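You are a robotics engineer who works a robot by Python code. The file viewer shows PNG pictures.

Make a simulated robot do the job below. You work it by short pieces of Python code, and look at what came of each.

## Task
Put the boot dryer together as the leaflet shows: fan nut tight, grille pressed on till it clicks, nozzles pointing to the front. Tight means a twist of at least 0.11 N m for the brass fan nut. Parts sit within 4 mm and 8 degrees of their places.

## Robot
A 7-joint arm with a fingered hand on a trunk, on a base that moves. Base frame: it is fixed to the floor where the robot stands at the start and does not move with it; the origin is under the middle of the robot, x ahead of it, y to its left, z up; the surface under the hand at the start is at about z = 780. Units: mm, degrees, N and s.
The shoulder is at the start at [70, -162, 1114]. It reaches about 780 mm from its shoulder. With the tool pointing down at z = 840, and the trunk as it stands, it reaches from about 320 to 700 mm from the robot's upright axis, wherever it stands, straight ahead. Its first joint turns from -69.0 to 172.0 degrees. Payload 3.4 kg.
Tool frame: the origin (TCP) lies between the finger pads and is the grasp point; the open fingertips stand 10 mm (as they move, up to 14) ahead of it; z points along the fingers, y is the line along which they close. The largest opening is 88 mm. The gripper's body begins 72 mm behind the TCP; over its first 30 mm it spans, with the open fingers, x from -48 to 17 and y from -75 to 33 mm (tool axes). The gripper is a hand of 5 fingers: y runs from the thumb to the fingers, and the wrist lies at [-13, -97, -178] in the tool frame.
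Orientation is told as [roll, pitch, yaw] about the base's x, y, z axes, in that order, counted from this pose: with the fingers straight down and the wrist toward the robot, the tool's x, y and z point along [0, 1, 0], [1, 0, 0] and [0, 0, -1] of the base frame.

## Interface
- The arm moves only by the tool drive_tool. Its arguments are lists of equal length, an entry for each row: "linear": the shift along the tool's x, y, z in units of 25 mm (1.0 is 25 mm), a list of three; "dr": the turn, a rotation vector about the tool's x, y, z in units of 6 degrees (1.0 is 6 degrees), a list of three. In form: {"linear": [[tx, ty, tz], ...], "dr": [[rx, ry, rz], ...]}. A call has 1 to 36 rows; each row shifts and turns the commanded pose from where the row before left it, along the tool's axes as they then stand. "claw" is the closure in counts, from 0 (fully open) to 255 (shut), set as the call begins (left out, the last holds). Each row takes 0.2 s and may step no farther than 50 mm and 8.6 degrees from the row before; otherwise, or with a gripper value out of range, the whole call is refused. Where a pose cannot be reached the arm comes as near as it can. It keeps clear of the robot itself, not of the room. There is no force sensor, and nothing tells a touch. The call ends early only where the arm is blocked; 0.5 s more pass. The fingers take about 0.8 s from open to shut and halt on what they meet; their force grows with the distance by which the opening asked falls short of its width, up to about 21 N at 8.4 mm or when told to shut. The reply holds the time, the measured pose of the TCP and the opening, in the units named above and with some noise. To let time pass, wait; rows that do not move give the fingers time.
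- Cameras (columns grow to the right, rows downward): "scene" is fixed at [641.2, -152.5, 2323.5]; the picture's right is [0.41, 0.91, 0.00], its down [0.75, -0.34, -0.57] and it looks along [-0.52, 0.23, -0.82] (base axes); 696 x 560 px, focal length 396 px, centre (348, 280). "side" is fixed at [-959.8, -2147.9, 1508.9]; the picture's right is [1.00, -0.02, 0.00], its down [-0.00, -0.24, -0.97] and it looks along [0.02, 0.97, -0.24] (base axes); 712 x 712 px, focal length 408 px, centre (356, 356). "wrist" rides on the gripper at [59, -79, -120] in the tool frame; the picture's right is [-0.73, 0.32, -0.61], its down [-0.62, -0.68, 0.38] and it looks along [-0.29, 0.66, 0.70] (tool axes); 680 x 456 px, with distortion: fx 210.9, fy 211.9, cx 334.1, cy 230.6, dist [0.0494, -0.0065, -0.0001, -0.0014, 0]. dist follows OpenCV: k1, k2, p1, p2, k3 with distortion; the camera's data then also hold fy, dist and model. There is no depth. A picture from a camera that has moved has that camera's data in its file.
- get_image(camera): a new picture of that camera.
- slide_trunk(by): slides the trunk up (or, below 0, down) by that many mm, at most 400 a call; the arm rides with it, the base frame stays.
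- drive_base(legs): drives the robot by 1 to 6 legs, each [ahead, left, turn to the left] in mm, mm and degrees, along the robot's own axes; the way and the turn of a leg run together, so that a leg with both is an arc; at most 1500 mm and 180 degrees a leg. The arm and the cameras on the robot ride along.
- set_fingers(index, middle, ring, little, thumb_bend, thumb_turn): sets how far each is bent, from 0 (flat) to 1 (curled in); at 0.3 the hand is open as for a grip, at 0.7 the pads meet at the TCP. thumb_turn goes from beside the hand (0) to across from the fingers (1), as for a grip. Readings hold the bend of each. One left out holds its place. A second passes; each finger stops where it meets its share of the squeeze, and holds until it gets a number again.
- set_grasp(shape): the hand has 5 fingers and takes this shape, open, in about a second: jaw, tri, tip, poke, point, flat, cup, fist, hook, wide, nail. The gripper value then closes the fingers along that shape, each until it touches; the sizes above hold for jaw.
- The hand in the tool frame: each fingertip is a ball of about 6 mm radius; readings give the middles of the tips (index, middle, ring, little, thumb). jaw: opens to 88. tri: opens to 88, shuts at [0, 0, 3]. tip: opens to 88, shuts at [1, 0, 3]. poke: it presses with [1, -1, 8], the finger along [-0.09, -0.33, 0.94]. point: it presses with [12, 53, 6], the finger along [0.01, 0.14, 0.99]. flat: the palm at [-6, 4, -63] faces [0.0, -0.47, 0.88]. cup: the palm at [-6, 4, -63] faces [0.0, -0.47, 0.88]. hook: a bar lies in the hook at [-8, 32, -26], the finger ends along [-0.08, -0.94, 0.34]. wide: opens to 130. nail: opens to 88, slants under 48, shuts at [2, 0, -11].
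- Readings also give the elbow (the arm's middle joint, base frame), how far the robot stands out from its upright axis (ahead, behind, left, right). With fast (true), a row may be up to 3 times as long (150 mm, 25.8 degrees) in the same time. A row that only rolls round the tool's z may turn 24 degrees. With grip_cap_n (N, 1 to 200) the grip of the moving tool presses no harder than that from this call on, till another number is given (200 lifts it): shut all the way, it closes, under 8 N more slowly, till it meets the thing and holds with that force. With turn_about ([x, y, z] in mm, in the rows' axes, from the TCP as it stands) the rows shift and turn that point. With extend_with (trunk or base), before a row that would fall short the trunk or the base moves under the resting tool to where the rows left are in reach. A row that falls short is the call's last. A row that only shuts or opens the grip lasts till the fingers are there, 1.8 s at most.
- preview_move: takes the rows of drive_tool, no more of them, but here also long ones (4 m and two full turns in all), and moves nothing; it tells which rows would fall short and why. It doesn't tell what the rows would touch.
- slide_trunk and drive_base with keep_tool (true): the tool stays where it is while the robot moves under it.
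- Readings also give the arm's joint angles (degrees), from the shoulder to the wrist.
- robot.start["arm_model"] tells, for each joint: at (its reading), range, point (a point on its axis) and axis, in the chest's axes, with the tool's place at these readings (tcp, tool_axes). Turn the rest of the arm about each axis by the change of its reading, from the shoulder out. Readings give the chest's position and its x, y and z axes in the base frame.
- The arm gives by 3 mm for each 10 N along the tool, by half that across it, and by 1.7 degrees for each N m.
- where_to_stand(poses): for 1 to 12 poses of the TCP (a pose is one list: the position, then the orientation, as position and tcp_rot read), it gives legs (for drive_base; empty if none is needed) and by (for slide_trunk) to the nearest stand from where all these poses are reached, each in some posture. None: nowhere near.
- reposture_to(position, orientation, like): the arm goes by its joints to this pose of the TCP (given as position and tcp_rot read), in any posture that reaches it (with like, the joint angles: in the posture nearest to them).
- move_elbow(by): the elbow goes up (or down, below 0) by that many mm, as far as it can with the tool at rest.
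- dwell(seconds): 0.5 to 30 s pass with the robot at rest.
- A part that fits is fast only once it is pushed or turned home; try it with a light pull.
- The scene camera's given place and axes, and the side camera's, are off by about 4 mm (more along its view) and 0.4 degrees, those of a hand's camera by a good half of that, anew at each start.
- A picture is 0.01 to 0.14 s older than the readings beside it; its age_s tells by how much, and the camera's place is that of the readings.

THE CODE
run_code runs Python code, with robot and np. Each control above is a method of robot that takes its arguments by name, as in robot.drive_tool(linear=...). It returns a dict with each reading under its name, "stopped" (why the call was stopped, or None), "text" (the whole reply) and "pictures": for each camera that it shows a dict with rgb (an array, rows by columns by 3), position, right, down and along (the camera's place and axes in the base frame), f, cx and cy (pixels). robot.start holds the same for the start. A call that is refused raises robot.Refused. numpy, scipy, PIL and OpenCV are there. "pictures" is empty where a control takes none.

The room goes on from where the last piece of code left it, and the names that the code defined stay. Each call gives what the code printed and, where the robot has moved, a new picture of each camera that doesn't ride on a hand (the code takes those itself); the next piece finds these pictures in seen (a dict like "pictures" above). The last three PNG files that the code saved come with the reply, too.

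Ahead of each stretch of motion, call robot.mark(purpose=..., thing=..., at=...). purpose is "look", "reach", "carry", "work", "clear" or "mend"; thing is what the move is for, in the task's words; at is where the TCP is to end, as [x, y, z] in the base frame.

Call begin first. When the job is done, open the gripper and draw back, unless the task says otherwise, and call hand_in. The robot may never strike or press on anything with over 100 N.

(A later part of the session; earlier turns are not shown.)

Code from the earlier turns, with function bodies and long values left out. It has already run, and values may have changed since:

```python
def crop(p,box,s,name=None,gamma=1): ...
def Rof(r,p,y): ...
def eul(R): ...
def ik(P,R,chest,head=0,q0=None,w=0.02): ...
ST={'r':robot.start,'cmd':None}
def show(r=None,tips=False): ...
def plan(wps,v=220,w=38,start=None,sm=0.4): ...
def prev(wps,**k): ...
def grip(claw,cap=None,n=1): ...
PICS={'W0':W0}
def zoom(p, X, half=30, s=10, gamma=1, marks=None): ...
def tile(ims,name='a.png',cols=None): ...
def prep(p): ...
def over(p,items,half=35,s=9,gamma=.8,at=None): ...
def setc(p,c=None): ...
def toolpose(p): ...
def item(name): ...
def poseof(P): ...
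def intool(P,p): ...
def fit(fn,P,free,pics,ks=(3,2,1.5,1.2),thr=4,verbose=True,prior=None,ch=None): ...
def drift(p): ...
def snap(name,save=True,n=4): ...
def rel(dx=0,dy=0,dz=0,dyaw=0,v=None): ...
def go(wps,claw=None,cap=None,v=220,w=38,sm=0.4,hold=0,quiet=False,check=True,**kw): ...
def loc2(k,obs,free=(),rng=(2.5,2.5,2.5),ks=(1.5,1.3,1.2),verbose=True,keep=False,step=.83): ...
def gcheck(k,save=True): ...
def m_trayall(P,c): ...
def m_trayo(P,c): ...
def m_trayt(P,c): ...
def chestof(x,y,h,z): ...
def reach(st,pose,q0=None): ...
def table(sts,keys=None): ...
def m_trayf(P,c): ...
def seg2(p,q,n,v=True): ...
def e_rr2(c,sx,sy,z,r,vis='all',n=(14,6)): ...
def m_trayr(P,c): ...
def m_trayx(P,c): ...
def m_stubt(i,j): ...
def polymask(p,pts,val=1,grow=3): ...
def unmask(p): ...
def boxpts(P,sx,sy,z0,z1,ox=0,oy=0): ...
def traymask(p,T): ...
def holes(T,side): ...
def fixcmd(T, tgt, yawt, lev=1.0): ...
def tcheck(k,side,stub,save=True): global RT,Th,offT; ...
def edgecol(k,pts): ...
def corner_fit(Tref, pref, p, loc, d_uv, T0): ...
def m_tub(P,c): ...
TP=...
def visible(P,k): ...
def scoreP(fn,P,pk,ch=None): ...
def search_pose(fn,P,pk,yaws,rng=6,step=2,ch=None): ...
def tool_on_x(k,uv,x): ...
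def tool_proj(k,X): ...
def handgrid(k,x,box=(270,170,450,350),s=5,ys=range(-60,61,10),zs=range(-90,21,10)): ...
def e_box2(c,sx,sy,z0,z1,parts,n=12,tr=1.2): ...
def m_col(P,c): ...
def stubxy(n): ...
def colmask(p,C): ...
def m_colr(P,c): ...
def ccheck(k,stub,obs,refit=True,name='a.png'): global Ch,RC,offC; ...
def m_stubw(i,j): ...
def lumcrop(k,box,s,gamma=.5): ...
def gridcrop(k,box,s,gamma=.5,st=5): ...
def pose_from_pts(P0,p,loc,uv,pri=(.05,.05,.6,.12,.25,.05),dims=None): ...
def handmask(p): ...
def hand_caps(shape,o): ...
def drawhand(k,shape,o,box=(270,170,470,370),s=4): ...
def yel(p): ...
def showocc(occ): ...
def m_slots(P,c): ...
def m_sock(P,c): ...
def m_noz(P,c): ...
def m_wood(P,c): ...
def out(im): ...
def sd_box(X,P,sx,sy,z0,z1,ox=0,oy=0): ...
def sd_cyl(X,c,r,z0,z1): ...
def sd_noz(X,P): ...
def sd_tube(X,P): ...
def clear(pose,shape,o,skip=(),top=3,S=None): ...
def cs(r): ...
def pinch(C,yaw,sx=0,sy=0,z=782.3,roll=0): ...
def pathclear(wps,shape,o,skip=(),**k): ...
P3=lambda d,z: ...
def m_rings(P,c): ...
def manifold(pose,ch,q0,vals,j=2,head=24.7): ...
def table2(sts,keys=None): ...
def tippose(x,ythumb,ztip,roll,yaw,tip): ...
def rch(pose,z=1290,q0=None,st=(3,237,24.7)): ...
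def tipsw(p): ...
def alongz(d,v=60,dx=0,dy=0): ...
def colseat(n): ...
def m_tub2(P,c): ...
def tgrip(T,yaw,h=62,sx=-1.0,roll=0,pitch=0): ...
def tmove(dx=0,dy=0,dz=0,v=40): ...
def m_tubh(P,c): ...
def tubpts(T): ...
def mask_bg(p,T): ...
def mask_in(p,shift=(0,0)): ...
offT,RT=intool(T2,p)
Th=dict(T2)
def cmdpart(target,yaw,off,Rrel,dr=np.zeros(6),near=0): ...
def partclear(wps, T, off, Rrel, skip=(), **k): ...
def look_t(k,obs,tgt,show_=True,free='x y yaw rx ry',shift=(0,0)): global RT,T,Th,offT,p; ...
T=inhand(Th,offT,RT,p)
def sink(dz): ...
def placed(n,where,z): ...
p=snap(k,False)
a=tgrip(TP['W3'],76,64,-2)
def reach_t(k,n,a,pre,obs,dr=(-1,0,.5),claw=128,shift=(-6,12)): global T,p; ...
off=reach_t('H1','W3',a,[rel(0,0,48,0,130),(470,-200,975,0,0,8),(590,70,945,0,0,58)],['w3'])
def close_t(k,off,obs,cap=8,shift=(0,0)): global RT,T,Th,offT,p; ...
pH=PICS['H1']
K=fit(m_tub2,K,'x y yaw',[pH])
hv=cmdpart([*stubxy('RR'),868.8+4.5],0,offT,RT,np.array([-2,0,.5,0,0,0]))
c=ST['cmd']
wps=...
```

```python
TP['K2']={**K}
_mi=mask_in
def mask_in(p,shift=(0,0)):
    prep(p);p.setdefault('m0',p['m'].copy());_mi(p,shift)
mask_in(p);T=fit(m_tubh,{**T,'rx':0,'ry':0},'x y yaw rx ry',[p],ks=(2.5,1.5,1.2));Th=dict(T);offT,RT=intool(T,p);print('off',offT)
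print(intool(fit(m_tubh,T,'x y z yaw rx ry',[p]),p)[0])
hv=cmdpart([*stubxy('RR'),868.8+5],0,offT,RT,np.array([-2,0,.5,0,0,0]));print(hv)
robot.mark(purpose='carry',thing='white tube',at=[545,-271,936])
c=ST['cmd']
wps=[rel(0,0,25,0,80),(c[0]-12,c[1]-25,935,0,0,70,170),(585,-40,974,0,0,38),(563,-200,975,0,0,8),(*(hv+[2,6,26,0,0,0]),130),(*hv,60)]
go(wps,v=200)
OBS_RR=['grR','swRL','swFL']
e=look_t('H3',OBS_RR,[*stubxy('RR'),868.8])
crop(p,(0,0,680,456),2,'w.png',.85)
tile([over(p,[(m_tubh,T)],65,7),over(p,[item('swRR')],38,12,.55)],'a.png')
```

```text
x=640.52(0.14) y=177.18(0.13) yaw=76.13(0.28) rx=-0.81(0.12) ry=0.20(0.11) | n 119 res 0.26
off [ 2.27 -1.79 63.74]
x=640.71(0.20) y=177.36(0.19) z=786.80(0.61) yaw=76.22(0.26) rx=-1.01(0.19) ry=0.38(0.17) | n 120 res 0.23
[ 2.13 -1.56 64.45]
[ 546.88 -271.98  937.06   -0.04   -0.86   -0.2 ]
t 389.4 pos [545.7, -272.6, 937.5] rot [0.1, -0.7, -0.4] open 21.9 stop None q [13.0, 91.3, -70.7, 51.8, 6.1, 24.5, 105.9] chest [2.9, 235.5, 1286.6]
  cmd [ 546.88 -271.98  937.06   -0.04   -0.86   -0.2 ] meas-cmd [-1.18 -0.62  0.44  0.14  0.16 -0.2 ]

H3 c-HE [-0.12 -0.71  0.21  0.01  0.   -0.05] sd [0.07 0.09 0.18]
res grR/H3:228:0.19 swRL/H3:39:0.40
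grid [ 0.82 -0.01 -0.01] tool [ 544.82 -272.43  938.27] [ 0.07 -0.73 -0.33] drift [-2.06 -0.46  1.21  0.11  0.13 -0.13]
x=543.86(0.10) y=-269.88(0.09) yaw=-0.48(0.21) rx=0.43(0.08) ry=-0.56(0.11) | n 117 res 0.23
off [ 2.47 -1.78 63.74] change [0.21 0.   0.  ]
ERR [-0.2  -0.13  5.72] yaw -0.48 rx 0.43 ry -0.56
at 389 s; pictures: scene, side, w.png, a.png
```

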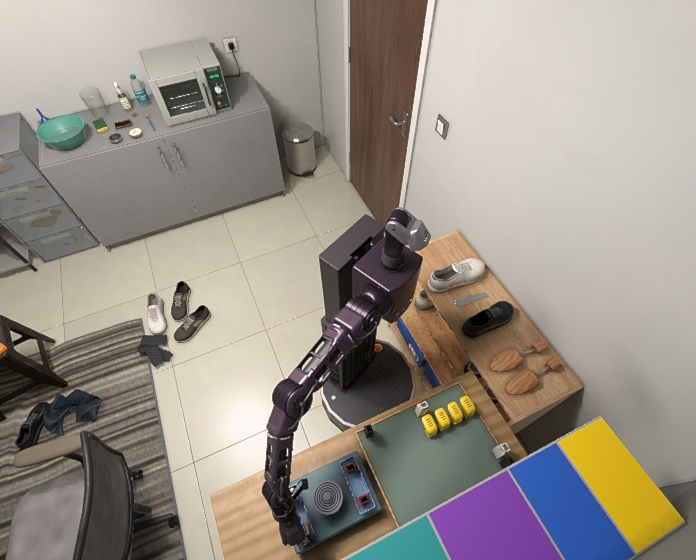

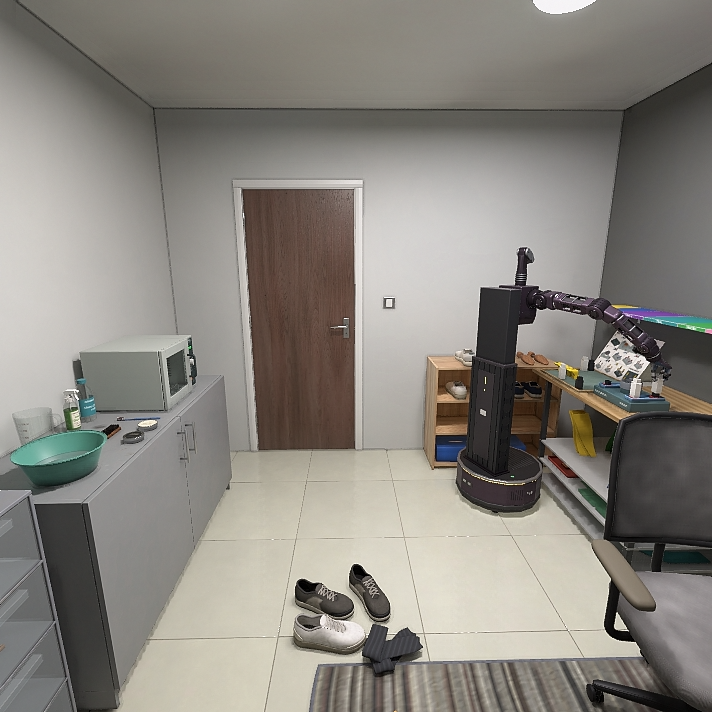

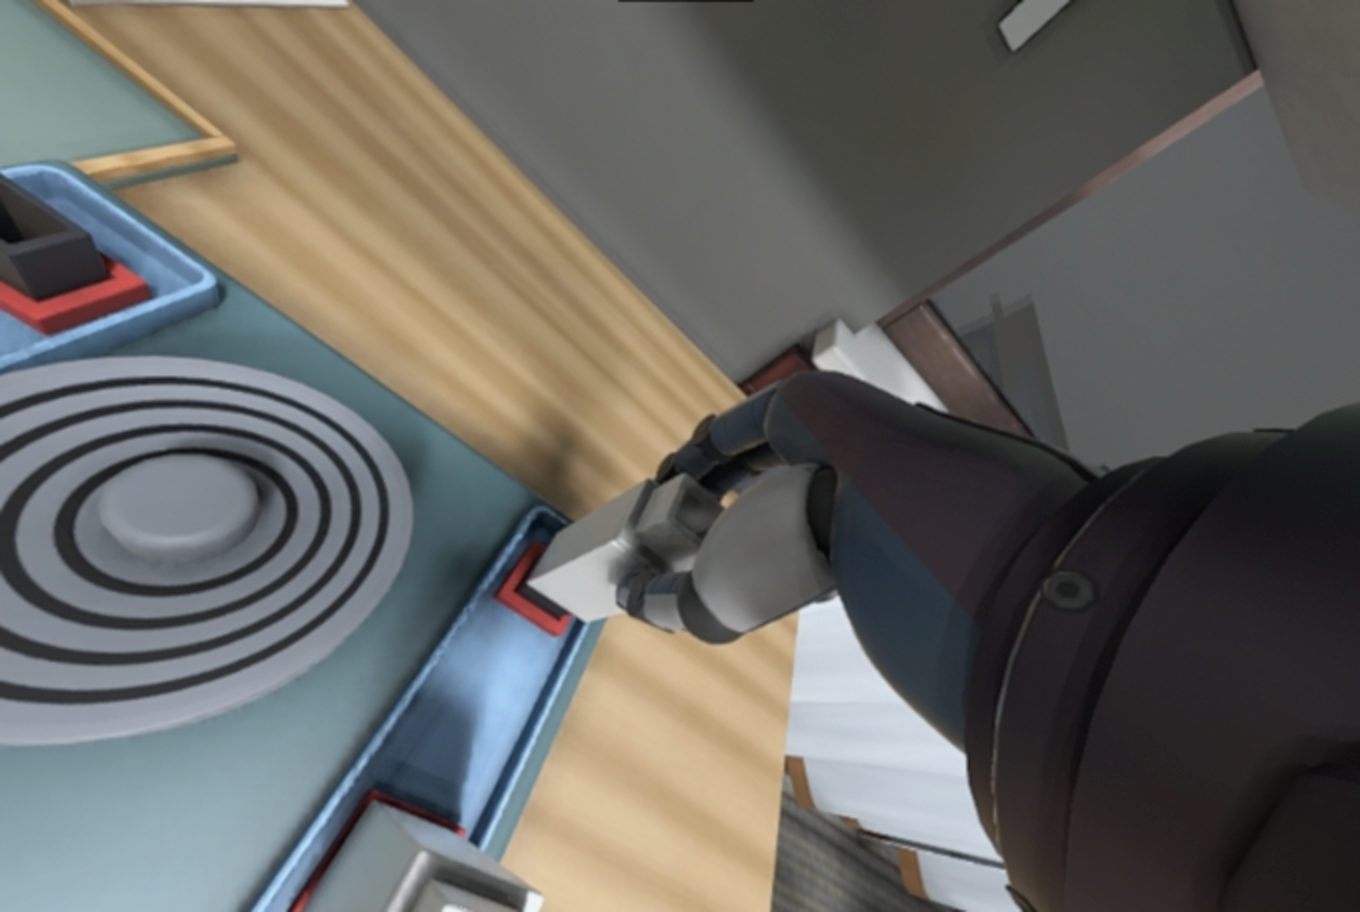

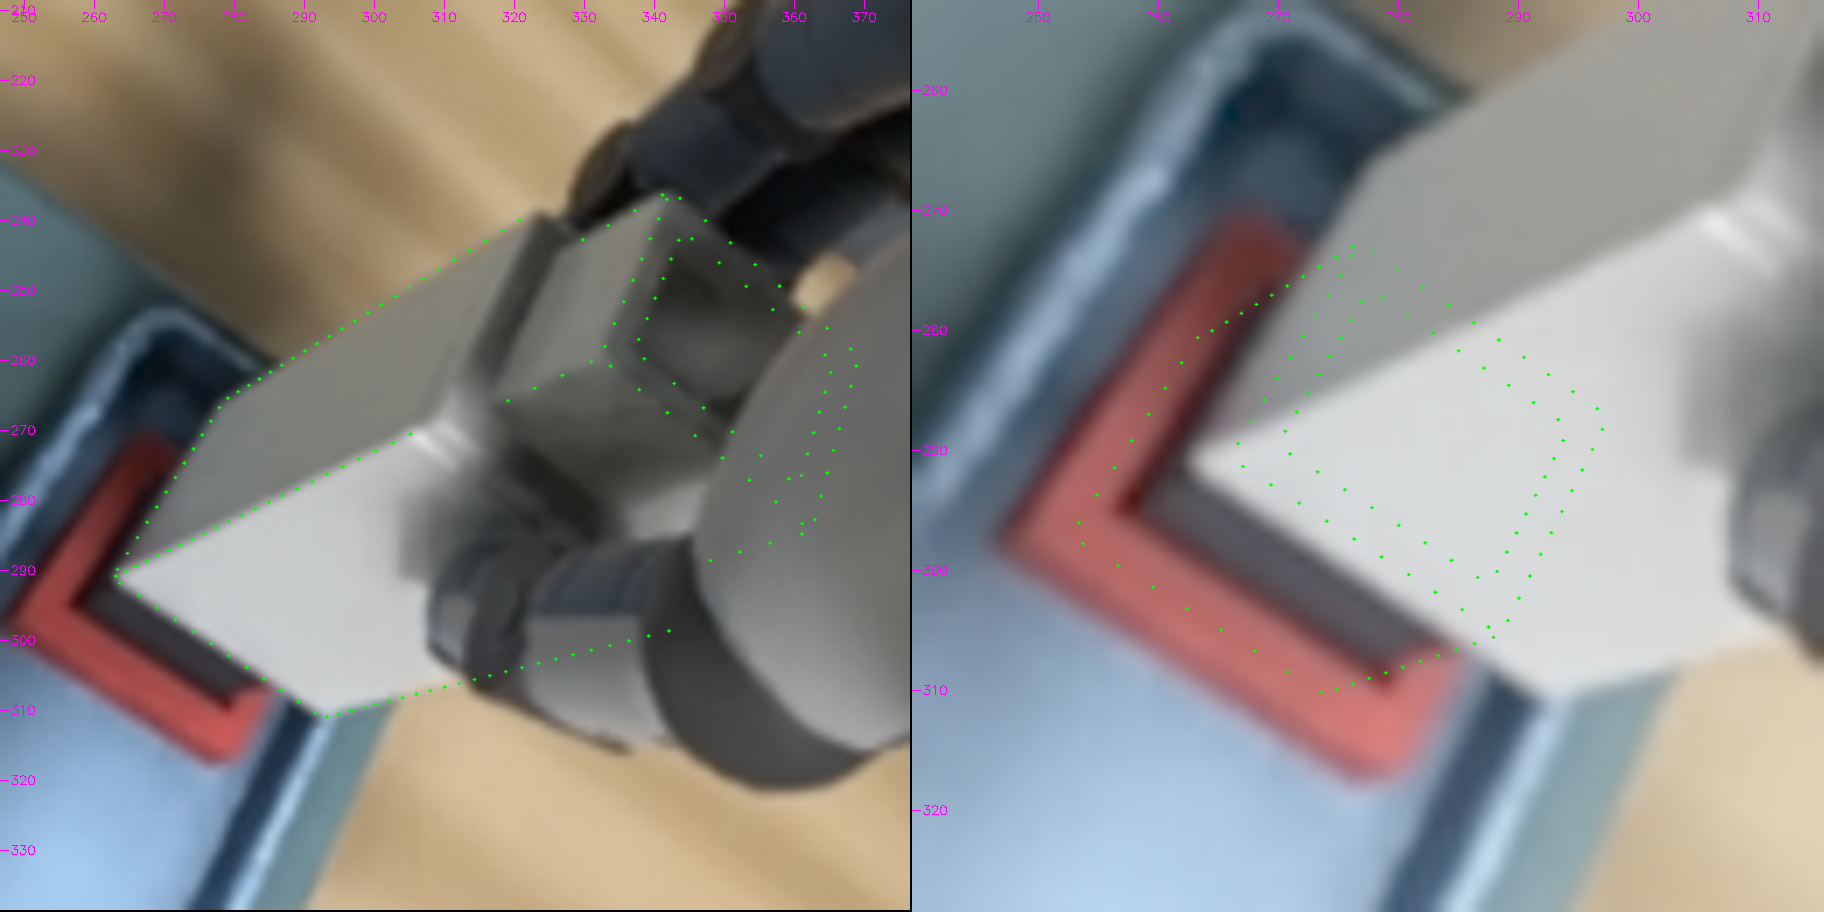

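```python
def seat_t(k,obs,xy,ztop,zseat,e,extra=3,shift=(0,0)):
    d0=drift(p)[2];sink(e[2]+6)
    e=look_t(k+'a',obs,[*xy,ztop],shift=shift);d1=drift(p)[2]
    if d1-d0>1.6 or e[2]>-4.3 or max(abs(T['rx']),abs(T['ry']))>2: 
        print('NOT ENTERED?');tile([over(p,[(m_tubh,T)],65,7),zoom(p,[275,290],38,12,.6,[])],'a.png');return None
    robot.mark(purpose='work',thing=THING,at=[float(v) for v in ST['cmd'][:3]-[0,0,13]])
    sink(ztop+e[2]-zseat+extra)
    e=look_t(k+'b',obs,[*xy,zseat],free='x y z yaw rx ry',shift=shift)
    tile([over(p,[(m_tubh,T)],65,7),zoom(p,[275,290],38,12,.6,[])],'a.png');return e
THING='white tube'
e=seat_t('H4',OBS_RR,stubxy('RR'),868.8,850.0,e)
```

```text
t 390.3 pos [544.9, -272.5, 926.0] rot [0.1, -0.7, -0.4] open 21.9 stop None q [12.3, 91.9, -70.2, 52.5, 6.5, 24.3, 105.7] chest [3.9, 235.7, 1273.1]
  cmd [ 546.88 -271.98  925.34   -0.04   -0.86   -0.2 ] meas-cmd [-1.98 -0.52  0.66  0.14  0.16 -0.2 ]

H4a c-HE [ 0.08 -0.81 -0.25  0.02  0.01 -0.07] sd [0.06 0.09 0.17]
res grR/H4a:220:0.18 swRL/H4a:36:0.46
grid [ 0.82 -0.01 -0.01] tool [ 544.2  -272.43  926.68] [ 0.08 -0.73 -0.35] drift [-2.68 -0.46  1.34  0.12  0.13 -0.15]
x=543.31(0.08) y=-269.89(0.08) yaw=-0.45(0.17) rx=0.42(0.07) ry=-0.57(0.09) | n 117 res 0.20
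off [ 2.45 -1.71 63.74] change [-0.02  0.07  0.  ]
ERR [-0.75 -0.14 -5.87] yaw -0.45 rx 0.42 ry -0.57
t 391.1 pos [544.8, -272.0, 912.5] rot [0.1, -0.9, -0.4] open 22.0 stop None q [15.0, 91.7, -72.5, 52.0, 5.7, 24.5, 106.4] chest [2.2, 237.3, 1259.2]
  cmd [ 546.88 -271.98  909.41   -0.04   -0.86   -0.2 ] meas-cmd [-2.08 -0.02  3.09  0.14 -0.04 -0.2 ]

H4b c-HE [-0.13  0.08 -0.91  0.01  0.02 -0.03] sd [0.06 0.09 0.16]
res grR/H4b:208:0.18 swRL/H4b:23:0.41
grid [-0.01 -0.01 -0.84] tool [ 544.41 -272.47  914.12] [ 0.02 -0.9  -0.43] drift [-2.47 -0.49  4.71  0.06 -0.04 -0.23]
x=543.11(0.16) y=-270.13(0.11) z=851.11(0.45) yaw=-0.30(0.14) rx=0.31(0.10) ry=0.02(0.20) | n 118 res 0.16
off [ 2.31 -2.31 62.98] change [-0.14 -0.6  -0.76]
ERR [-0.95 -0.38  1.11] yaw -0.30 rx 0.31 ry 0.02
at 391 s; pictures: scene, side, a.png
```

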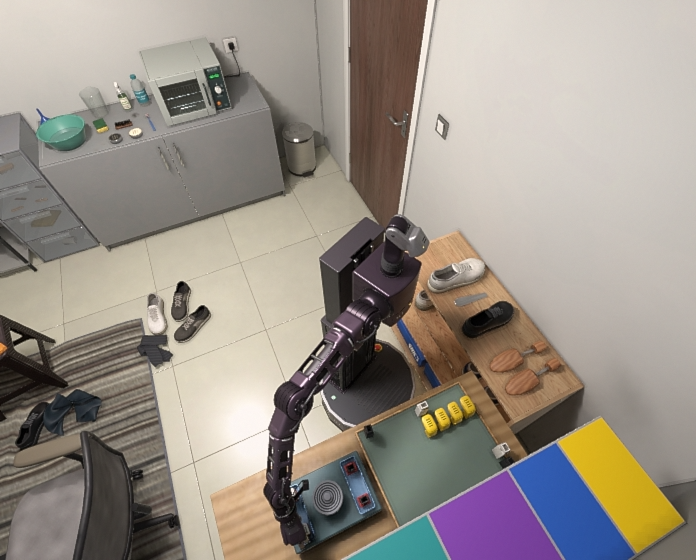

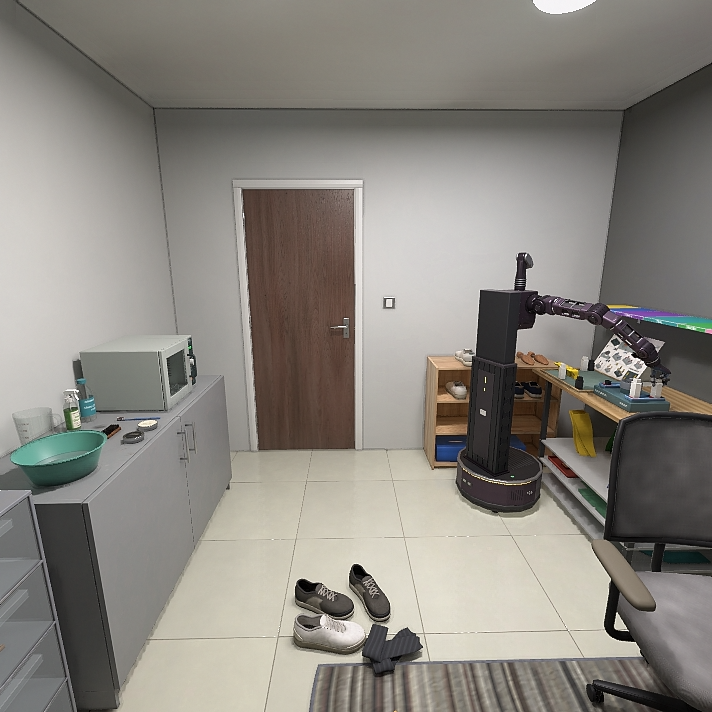

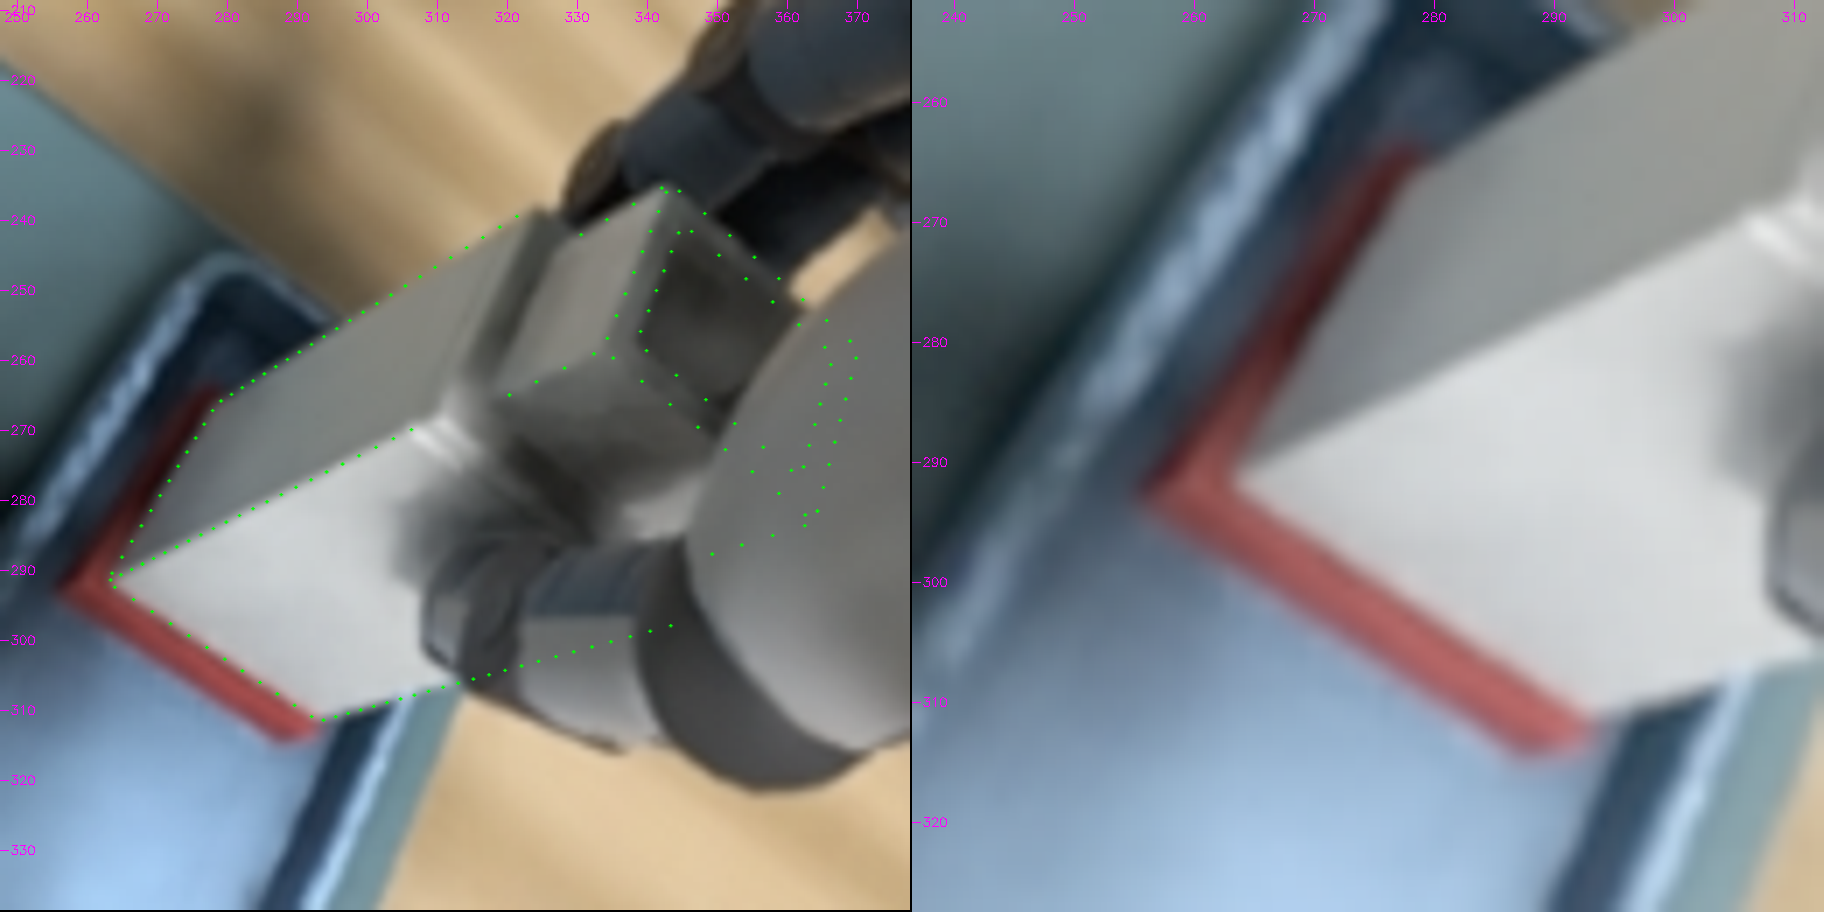

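```python
def release_t(k,n,where,z,obs,claw=128,shift=(-6,12)):
    global p
    placed(n,where,z);robot.mark(purpose='clear',thing=THING,at=[float(v) for v in ST['cmd'][:3]+[0,0,48]])
    grip(claw,n=2)
    p=snap(k,False);mask_bg(p,TP[n]);loc2(k,obs);mask_in(p,shift);Tq=fit(m_tubh,TP[n],'x y z yaw rx ry',[p]);print(poseof(Tq)[0]-[*stubxy(where),z]);return Tq
Tq=release_t('H5','W3','RR',850.5,OBS_RR)
a=tgrip(TP['W1'],86.5,64,-1);print(cs(clear(a,'tri',50)),rch(a,1259))
pre=[rel(0,0,48,0,130),(535,-190,975,0,0,8),(470,80,965,0,0,55),(375,250,925,0,0,84)]
wps=pre+[(*(a+[0,0,48,0,0,0]),140),(*(a+[0,0,20,0,0,0]),100),(*a,70)]
print(prev(wps));pathclear(wps,'tri',50)
for z in(936,912): print(rch([440,-60,z,0,0,90],1259))
```

```text
t 392.8 pos [544.9, -273.0, 910.1] rot [0.1, -0.7, -0.3] open 44.3 stop None q [15.0, 91.5, -72.7, 52.0, 5.9, 24.4, 106.1] chest [3.4, 235.4, 1258.3]
  cmd [ 546.88 -271.98  909.41   -0.04   -0.86   -0.2 ] meas-cmd [-1.98 -1.02  0.69  0.14  0.16 -0.1 ]
  tips [[7.4, 27.5, 2.6], [-7.6, 28.3, 2.8], [-20.6, -6.7, -46.7], [-31.9, -7.0, -52.3], [0.0, -28.7, 2.8]] bend [0.5, 0.5, 0.95, 0.97, 0.52, 1.0]

H5 c-HE [ 0.31 -0.27 -0.13  0.    0.02 -0.02] sd [0.06 0.09 0.16]
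res grR/H5:204:0.18 swRL/H5:24:0.45
grid [ 0.82 -0.01 -0.84] tool [ 544.6  -272.26  910.75] [ 0.07 -0.72 -0.32] drift [-2.28 -0.29  1.34  0.11  0.14 -0.12]
x=543.34(0.17) y=-270.17(0.10) z=850.90(0.45) yaw=-0.15(0.13) rx=0.31(0.10) ry=0.31(0.16) | n 111 res 0.14
[-0.72 -0.42  0.4 ]
W1 6.6 @(-22, 3, -28) | N2 14.2 @(-9, 31, 3) | N1 22.8 @(-9, 31, 3) e0 q [  76.   57. -128.  121.   22.  -21.   42.] m19(3) elbow [ 396.  -32. 1196.]
21 rows: would fall short: row 17, 18, 19, 20, 21 (row 17: joint 1, 2 at its end (1 is at the shoulder); short by 13.0 mm and 1.0 degrees; another posture of the arm reaches the last pose; with extend_with the robot looks for a place from which the rows are in reach)
fingertips at the last pose, as now bent (base frame): [[357.0, 295.0, 849.0], [372.0, 294.0, 849.0], [383.0, 259.0, 899.0], [393.0, 257.0, 904.0], [361.0, 237.0, 849.0]]
would fall short: row 17, 18, 19, 20, 21 (row 17: joint 1, 2 at its end (1 is at the shoulder); short by 13.0 mm and 1.0 degrees; another posture of the arm reaches the last pose; with extend_with the robot looks for a place from which the rows are in reach)
fingertips at the last pose, as now bent (base frame): [[357.0, 295.0, 849.0], [372.0, 294.0, 849.0], [383.0, 259.0, 899.0], [393.0, 257.0, 904.0], [361.0, 237.0, 849.0]]
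  W3 4.9 hand@[-22.   3. -28.] pose [ 547. -272.  912.   -0.   -1.   -0.]
  W1 6.6 hand@[-22.   3. -28.] pose [364. 267. 852.   0.   0.  86.]
  grille 52.9 hand@[  0. -31.   2.] pose [ 530. -170.  973.   -0.   -0.   12.]
  stubs 93.3 hand@[  0. -31.   2.] pose [493. -17. 969.   0.   0.  38.]
e0 q [ 124.  110. -139.   89.  118.  -71.  -92.] m8(3) elbow [ 203. -175. 1193.]
e0 q [ 124.  107. -146.   87.  122.  -65.  -96.] m1(3) elbow [ 214. -173. 1197.]
at 393 s; pictures: scene, side
```

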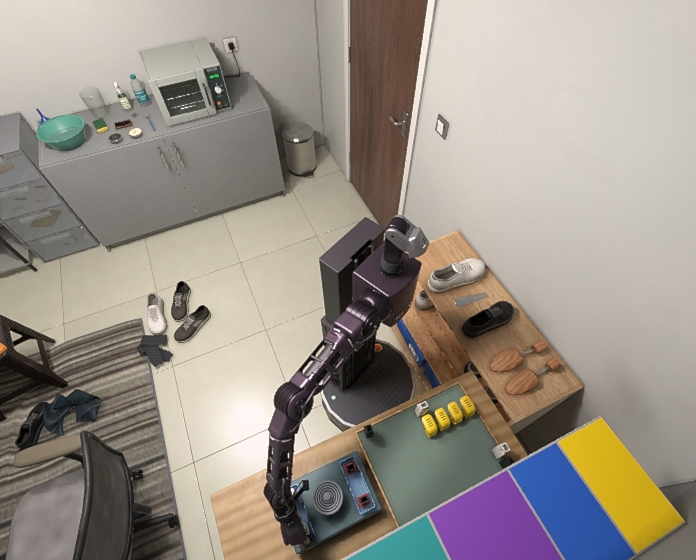

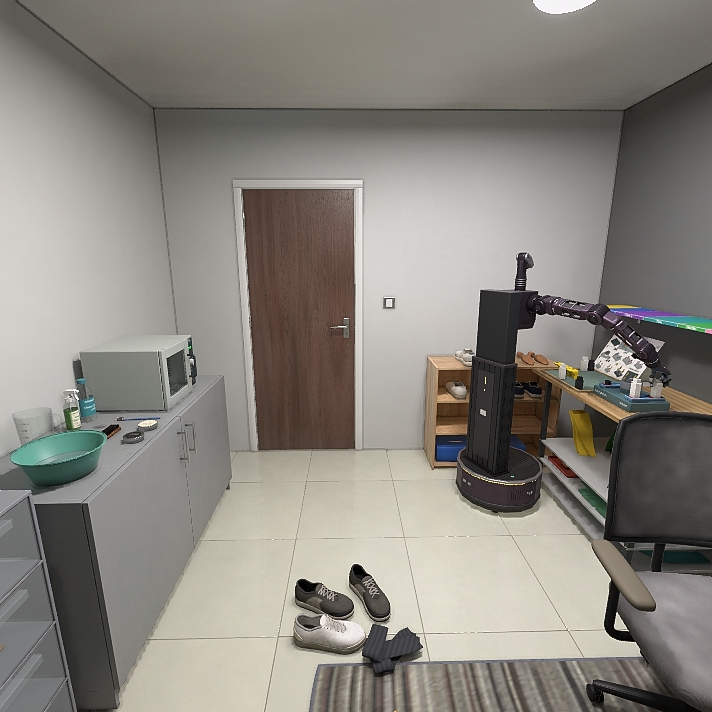

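```python
import io,contextlib
def pv(wps,**k):
    with contextlib.redirect_stdout(io.StringIO()): t=prev(wps,**k)
    return t.split('\n')[0][:170]
tail=[(*(a+[0,0,48,0,0,0]),140),(*(a+[0,0,20,0,0,0]),100),(*a,70)]
for i,pre in enumerate([
 [rel(0,0,48,0,130),(535,-190,972,0,0,8),(500,80,935,0,0,50),(400,255,910,0,0,82)],
 [rel(0,0,48,0,130),(535,-190,972,0,0,20),(470,50,935,0,0,75),(385,250,910,0,0,86)],
 [rel(0,0,48,0,130),(530,-190,972,0,0,0),(480,-60,935,0,0,20),(430,120,912,0,0,60),(372,250,905,0,0,84)],
 [rel(0,0,48,0,130),(530,-190,972,0,0,0),(440,-60,935,0,0,30),(390,120,912,0,0,80),(366,250,905,0,0,86)],
 [rel(0,0,48,0,130),(530,-190,972,0,0,5),(520,100,920,0,0,40),(450,260,905,0,0,80)],
 ]): print(i,pv(pre+tail))
print(ST['r']['elbow'])
```

```text
0 would fall short: row 17, 18, 19, 20, 21 (row 17: joint 1, 2 at its end (1 is at the shoulder); short by 24.0 mm and 3.0 degrees; another posture of the arm reaches the l
1 every row is in reach
2 every row is in reach
3 every row is in reach
4 every row is in reach
[275.0, -153.6, 1244.0]
at 393 s; pictures: scene, side
```

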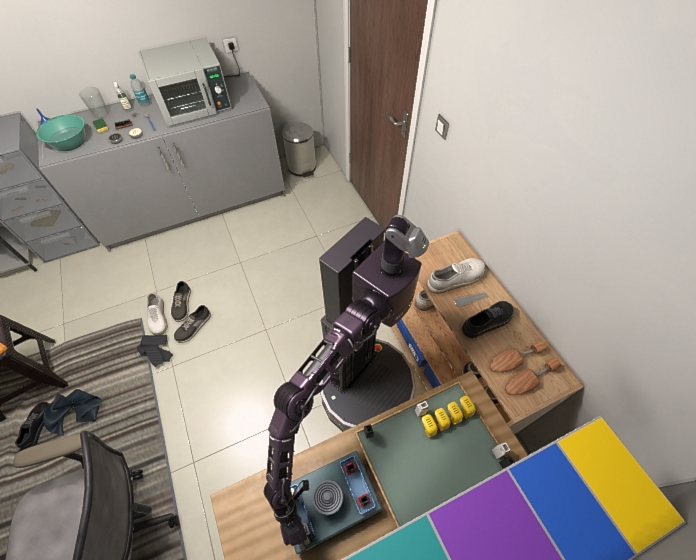

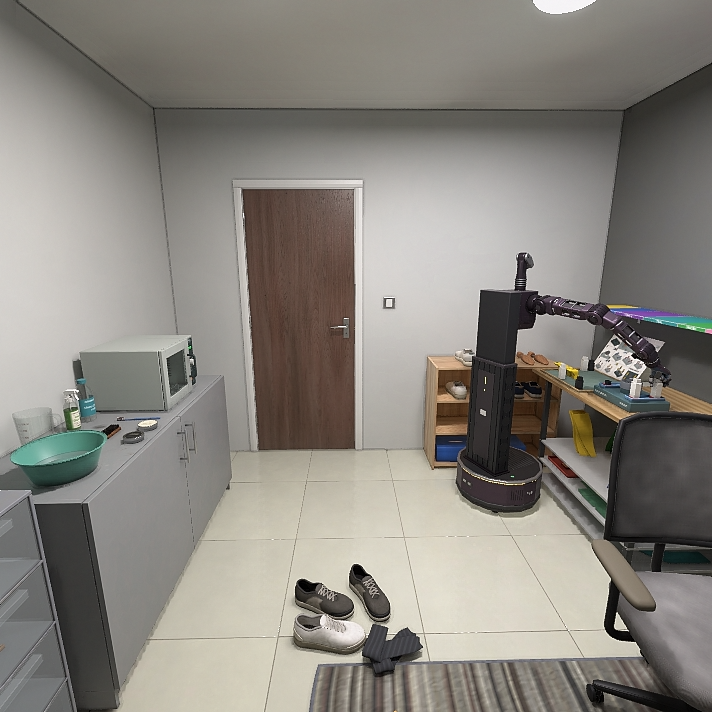

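```python
pre=[rel(0,0,48,0,130),(535,-190,972,0,0,20),(470,50,935,0,0,75),(385,250,912,0,0,86)]
pathclear(pre+tail,'tri',50)
robot.mark(purpose='reach',thing='white tube',at=[364,267,852])
off=reach_t('J1','W1',a,pre,['n1','n2','n3'],dr=(-.8,.5,.8),claw=112,shift=(-8,16))
```

```text
W3 4.9 hand@[-22.   3. -28.] pose [ 547. -272.  912.   -0.   -1.   -0.]
  W1 6.6 hand@[-22.   3. -28.] pose [364. 267. 852.   0.   0.  86.]
  grille 43.2 hand@[  0. -31.   2.] pose [ 517. -123.  962.    0.    0.   35.]
  stubs 70.1 hand@[  0. -31.   2.] pose [484.  -4. 943.   0.   0.  63.]
t 397.8 pos [363.7, 267.6, 851.1] rot [0.2, -0.1, 86.4] open 50.0 stop None q [4.9, 51.0, -36.6, 121.0, -126.3, 53.8, 161.1] chest [3.0, 238.0, 1259.1]
  cmd [364.82 266.11 850.72   0.     0.    86.5 ] meas-cmd [-1.12  1.49  0.38  0.2  -0.1  -0.1 ]
  tips [[6.1, 31.3, 2.7], [-9.1, 31.1, 3.1], [-20.6, -6.7, -46.7], [-30.2, -6.6, -52.2], [-1.0, -31.2, 2.3]] bend [0.48, 0.48, 0.95, 0.96, 0.47, 1.0]

J1 c-HE [-0.11 -0.49  0.16  0.    0.    0.  ] sd [0.49 0.37 0.47]
res n1/J1:18:0.15
grid [-0.01 -0.01 -0.01] tool [363.71 267.04 851.02] [ 0.17 -0.05 86.17] drift [-1.11  0.92  0.3   0.17 -0.05 -0.33]
x=363.49(0.08) y=266.22(0.11) yaw=-4.92(0.21) | n 106 res 0.23
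in tool [-0.03 -0.88 63.5 ] dyaw -1.0938211591239195
at 398 s; pictures: scene, side, w.png, a.png
```

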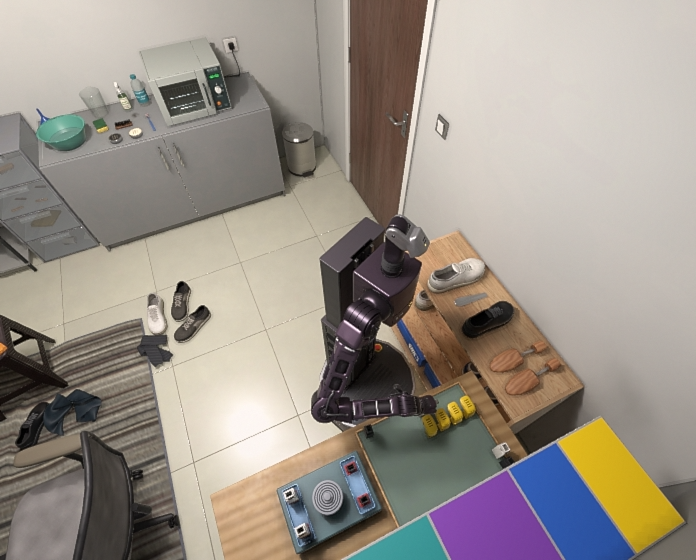

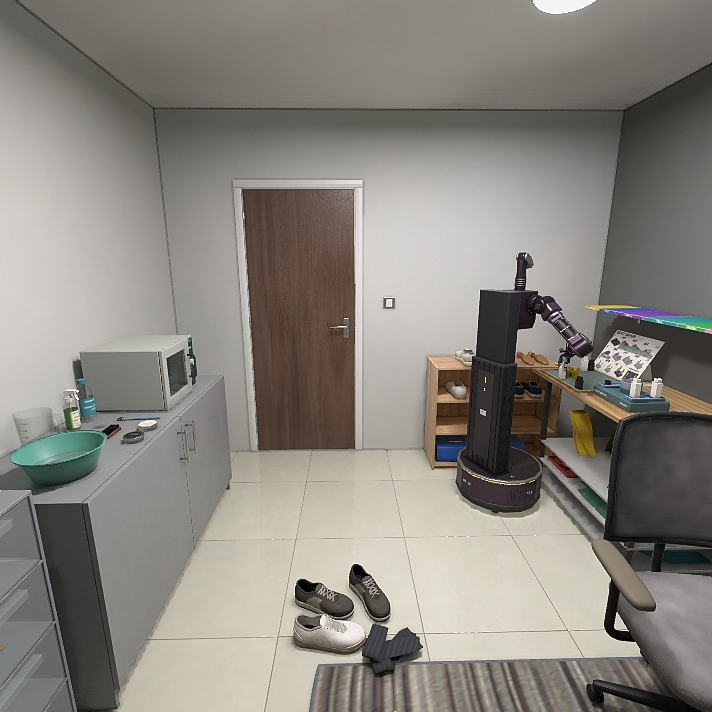

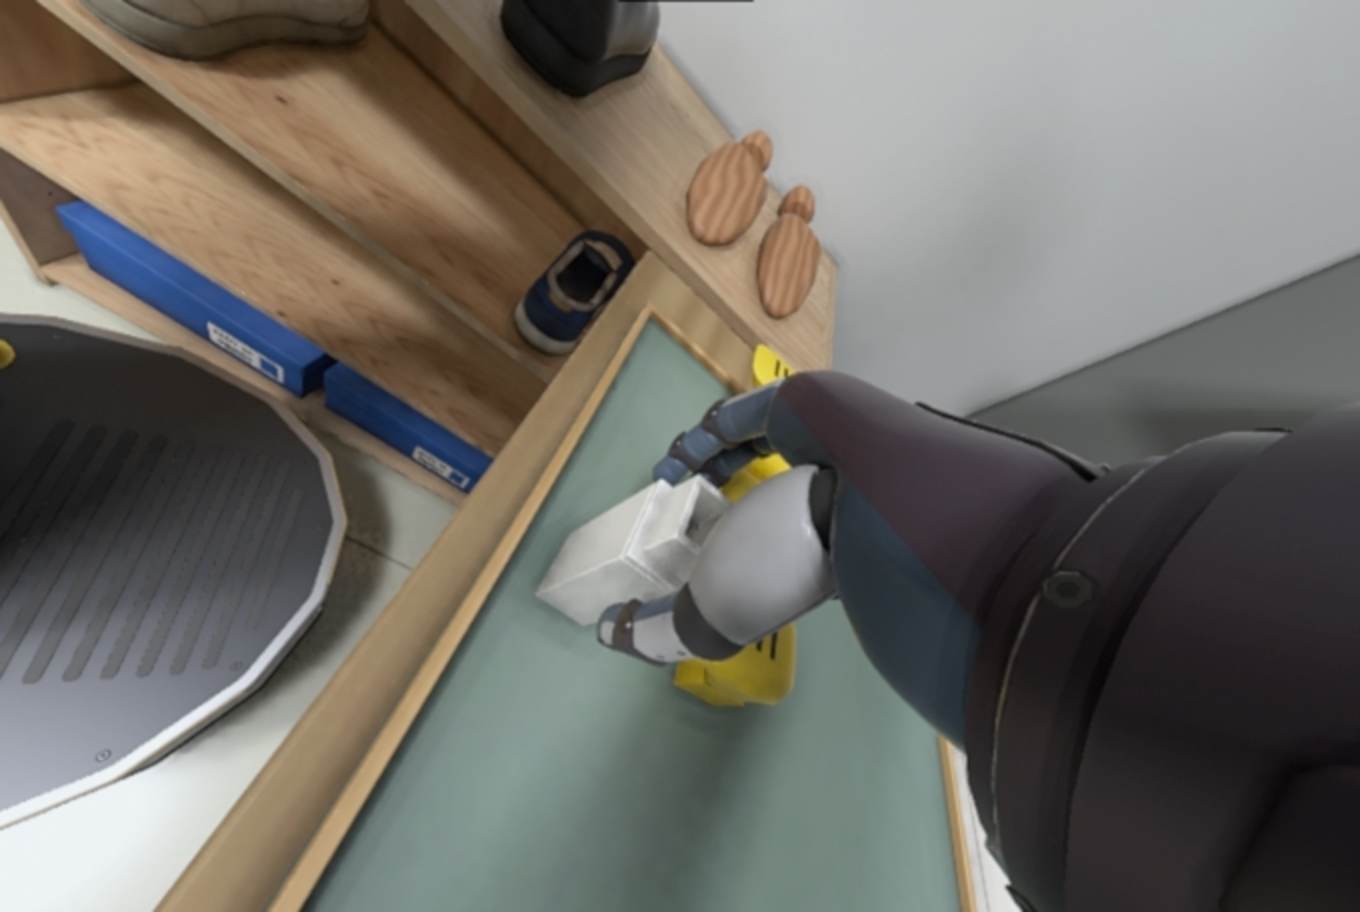

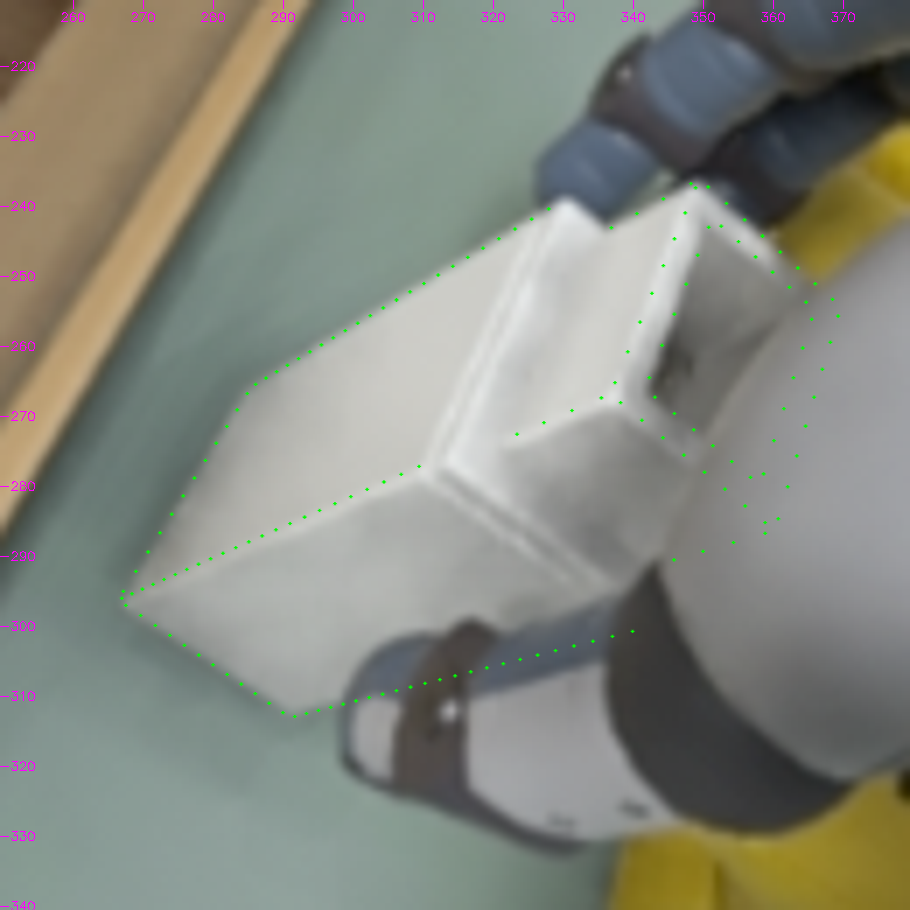

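```python
close_t('J2',[0,-.1],None,shift=(-2,4));print(intool(fit(m_tubh,T,'x y z yaw rx ry',[p]),p)[0],ST['r']['elbow'])
hv=cmdpart([*stubxy('FL'),868.8+5],0,offT,RT,np.array([-1.3,0,.5,0,0,0]),near=90);print(hv)
c=ST['cmd']
wps=[rel(0,0,25,0,80),(c[0]+2,c[1]-25,925,0,0,87,170),(405,90,962,0,0,89),(*(hv+[-5,18,24,0,0,0]),130),(*(hv+[0,1,10,0,0,0]),80),(*hv,60)]
print(pv(wps));partclear(wps,Th,offT,RT,('W1',));pathclear(wps,'tri',33,('W1',))
q0=np.array(ST['r']['joint angles'])
for s in plan(wps,v=200,w=38,sm=.4)[::3]:
    q0,e_,pts=ik(s[:3],Rof(*s[3:6]),np.array(ST['r']['chest position']),24.7,q0);print(s[:3].round(),q0.round(),round(e_,1),pts[3].round())
```

```text
t 400.7 pos [364.8, 267.0, 852.1] rot [0.1, 0.0, 86.3] open 28.6 stop None q [5.8, 52.0, -37.8, 121.3, -126.2, 53.1, 161.9] chest [2.5, 237.8, 1257.1]
  cmd [364.82 266.11 850.72   0.     0.    86.5 ] meas-cmd [-0.02  0.89  1.38  0.1   0.   -0.2 ]
  tips [[6.6, 19.2, 2.3], [-6.4, 19.4, 3.6], [-21.7, -4.9, -54.1], [-31.2, -5.0, -57.6], [-0.3, -22.4, 2.1]] bend [0.58, 0.58, 1.0, 1.0, 0.56, 1.0]
x=364.10(0.07) y=264.50(0.07) yaw=-4.76(0.13) rx=-0.66(0.08) ry=-0.05(0.06) | n 115 res 0.15
off [-0.27 -2.14 64.75]
x=364.12(0.24) y=264.37(0.26) z=787.74(0.82) yaw=-2.92(0.41) rx=-0.52(0.30) ry=0.07(0.20) | n 113 res 0.29
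[-0.3  -2.27 64.53] [269.6, -71.9, 1059.0]
[441.48 -58.84 938.07   0.21  -0.65  90.91]
every row is in reach
  part: stubs 4.5 @[441. -59. 938.] | N1 10.4 @[367. 247. 906.] | wood 16.2 @[365. 266. 852.] | trays 23.8 @[441. -59. 938.]
  N1 17.4 hand@[-9. 22.  3.] pose [365. 266. 852.   0.   0.  86.]
  grille 57.2 hand@[  0. -22.   2.] pose [441. -59. 938.   0.  -1.  91.]
  stubs 76.6 hand@[  0. -22.   2.] pose [438. -47. 955.   0.  -1.  91.]
  K1 98.4 hand@[  0. -22.   2.] pose [399. 112. 956.   0.  -0.  89.]
[365. 266. 851.] [   6.   52.  -38.  121. -126.   53.  161.] 0.0 [ 270.  -72. 1056.]
[365. 259. 889.] [   7.   56.  -35.  127. -122.   56.  164.] 0.0 [ 278.  -84. 1075.]
[383. 178. 941.] [  1.  82. -30. 130. -99.  40. 153.] 0.0 [ 283. -145. 1200.]
[409.  75. 962.] [-35.  60.  31. 119. -84.  73. 124.] 0.0 [ 194. -155. 1128.]
[426.   1. 962.] [-40.  61.  40. 105. -77.  80. 107.] 0.0 [ 185. -162. 1140.]
[440. -54. 949.] [-45.  65.  41.  91. -70.  80.  93.] 0.0 [ 196. -168. 1163.]
at 401 s; pictures: scene, side, a.png
```

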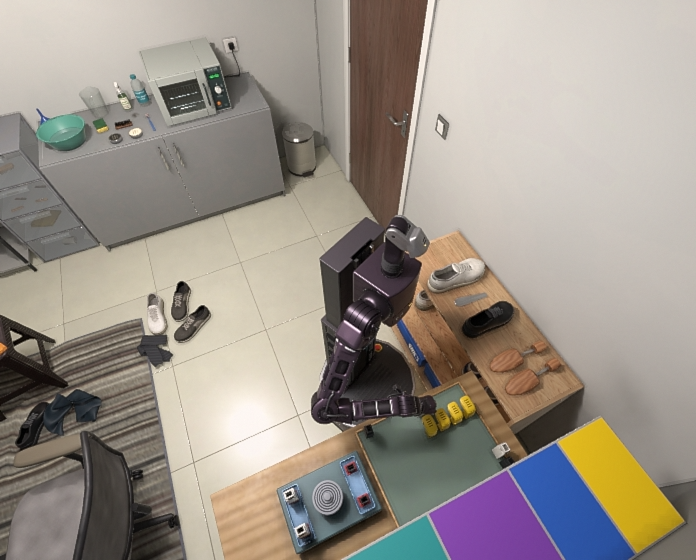

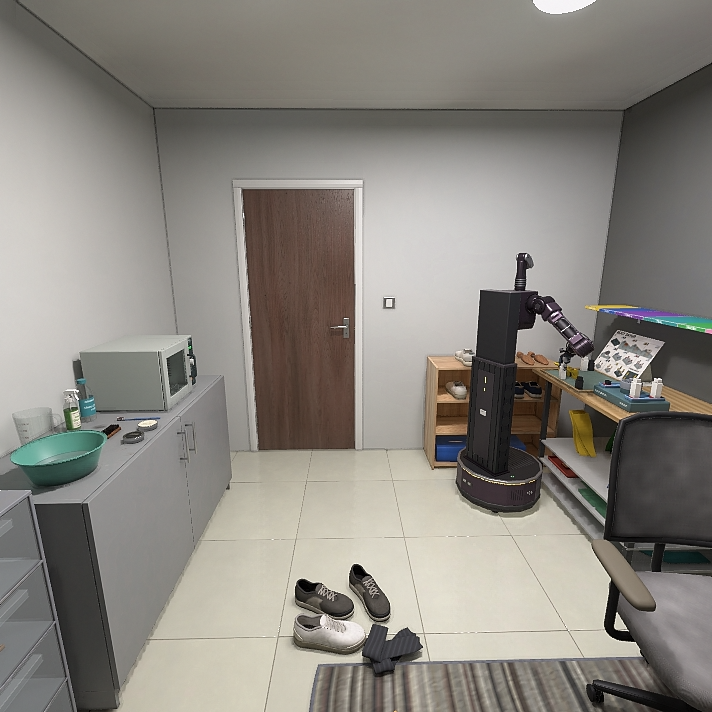

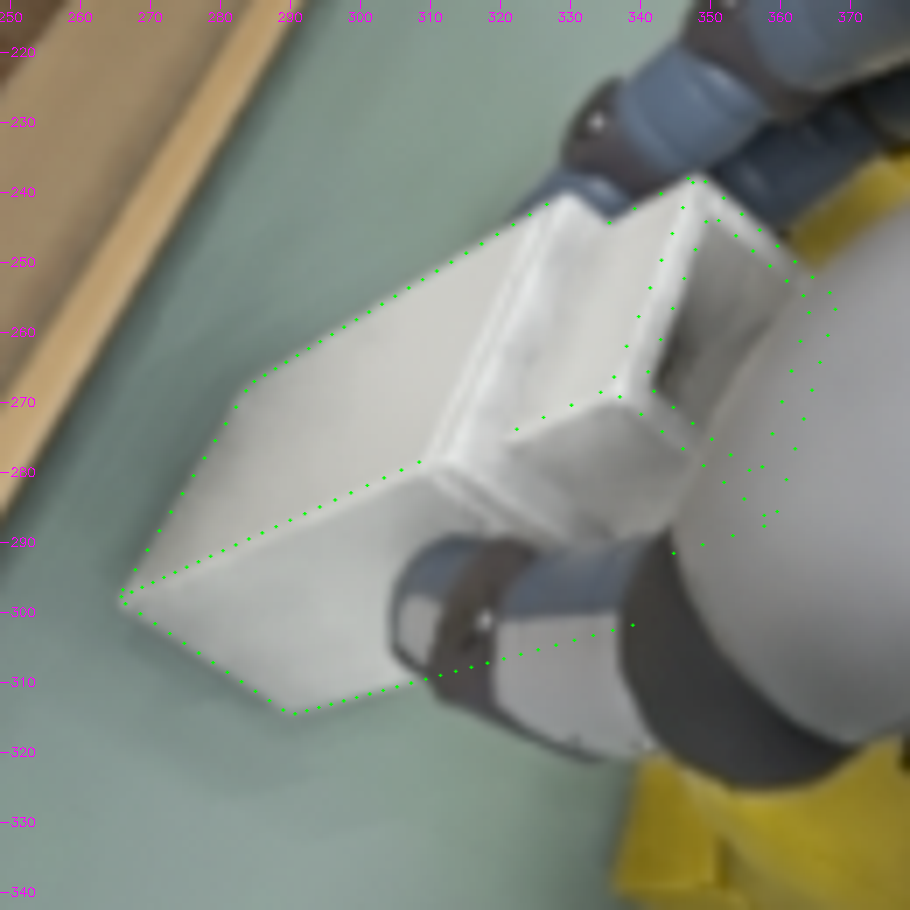

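```python
hv[5]=90.3
robot.mark(purpose='carry',thing='white tube',at=[441,-59,938])
wps=[rel(0,0,28,0,80),(c[0],c[1]-22,928,0,0,87,170),(405,90,962,0,0,89),(*(hv+[-5,18,24,0,0,0]),130),(*(hv+[0,1,10,0,0,0]),80),(*hv,60)]
go(wps,v=200)
p=snap('J3')
OBS_L9=['swRL','swFL','grR']
e=look_t('J3',OBS_L9,[*stubxy('FL'),868.8],shift=(-2,4))
tile([over(p,[(m_tubh,T)],65,7),over(p,[item('swFL')],38,12,.55)],'a.png')
```

```text
t 404.4 pos [440.8, -59.9, 937.3] rot [0.2, -0.8, 90.2] open 28.1 stop None q [19.5, 101.9, -66.5, 89.7, -22.9, 51.1, 63.3] chest [3.7, 235.8, 1257.1]
  cmd [441.48 -58.84 938.07   0.21  -0.65  90.3 ] meas-cmd [-0.68 -1.06 -0.77 -0.01 -0.15 -0.1 ]

J3 c-HE [ 0.32 -0.37 -0.2   0.   -0.01  0.02] sd [0.23 0.08 0.32]
res swRL/J3:71:0.40 swFL/J3:4:0.76 grR/J3:89:0.21
grid [ 1.65  0.82 -1.67] tool [439.53 -59.61 938.07] [ 0.17 -0.82 90.11] drift [-1.95 -0.77 -0.01 -0.04 -0.17 -0.19]
x=439.85(0.09) y=-61.27(0.09) yaw=-0.61(0.16) rx=0.24(0.10) ry=-0.51(0.10) | n 117 res 0.21
off [-0.51 -2.59 64.74] change [-0.24 -0.44 -0.01]
ERR [-0.39 -1.02  4.49] yaw -0.61 rx 0.24 ry -0.51
at 404 s; pictures: scene, side, w.png, a.png
```

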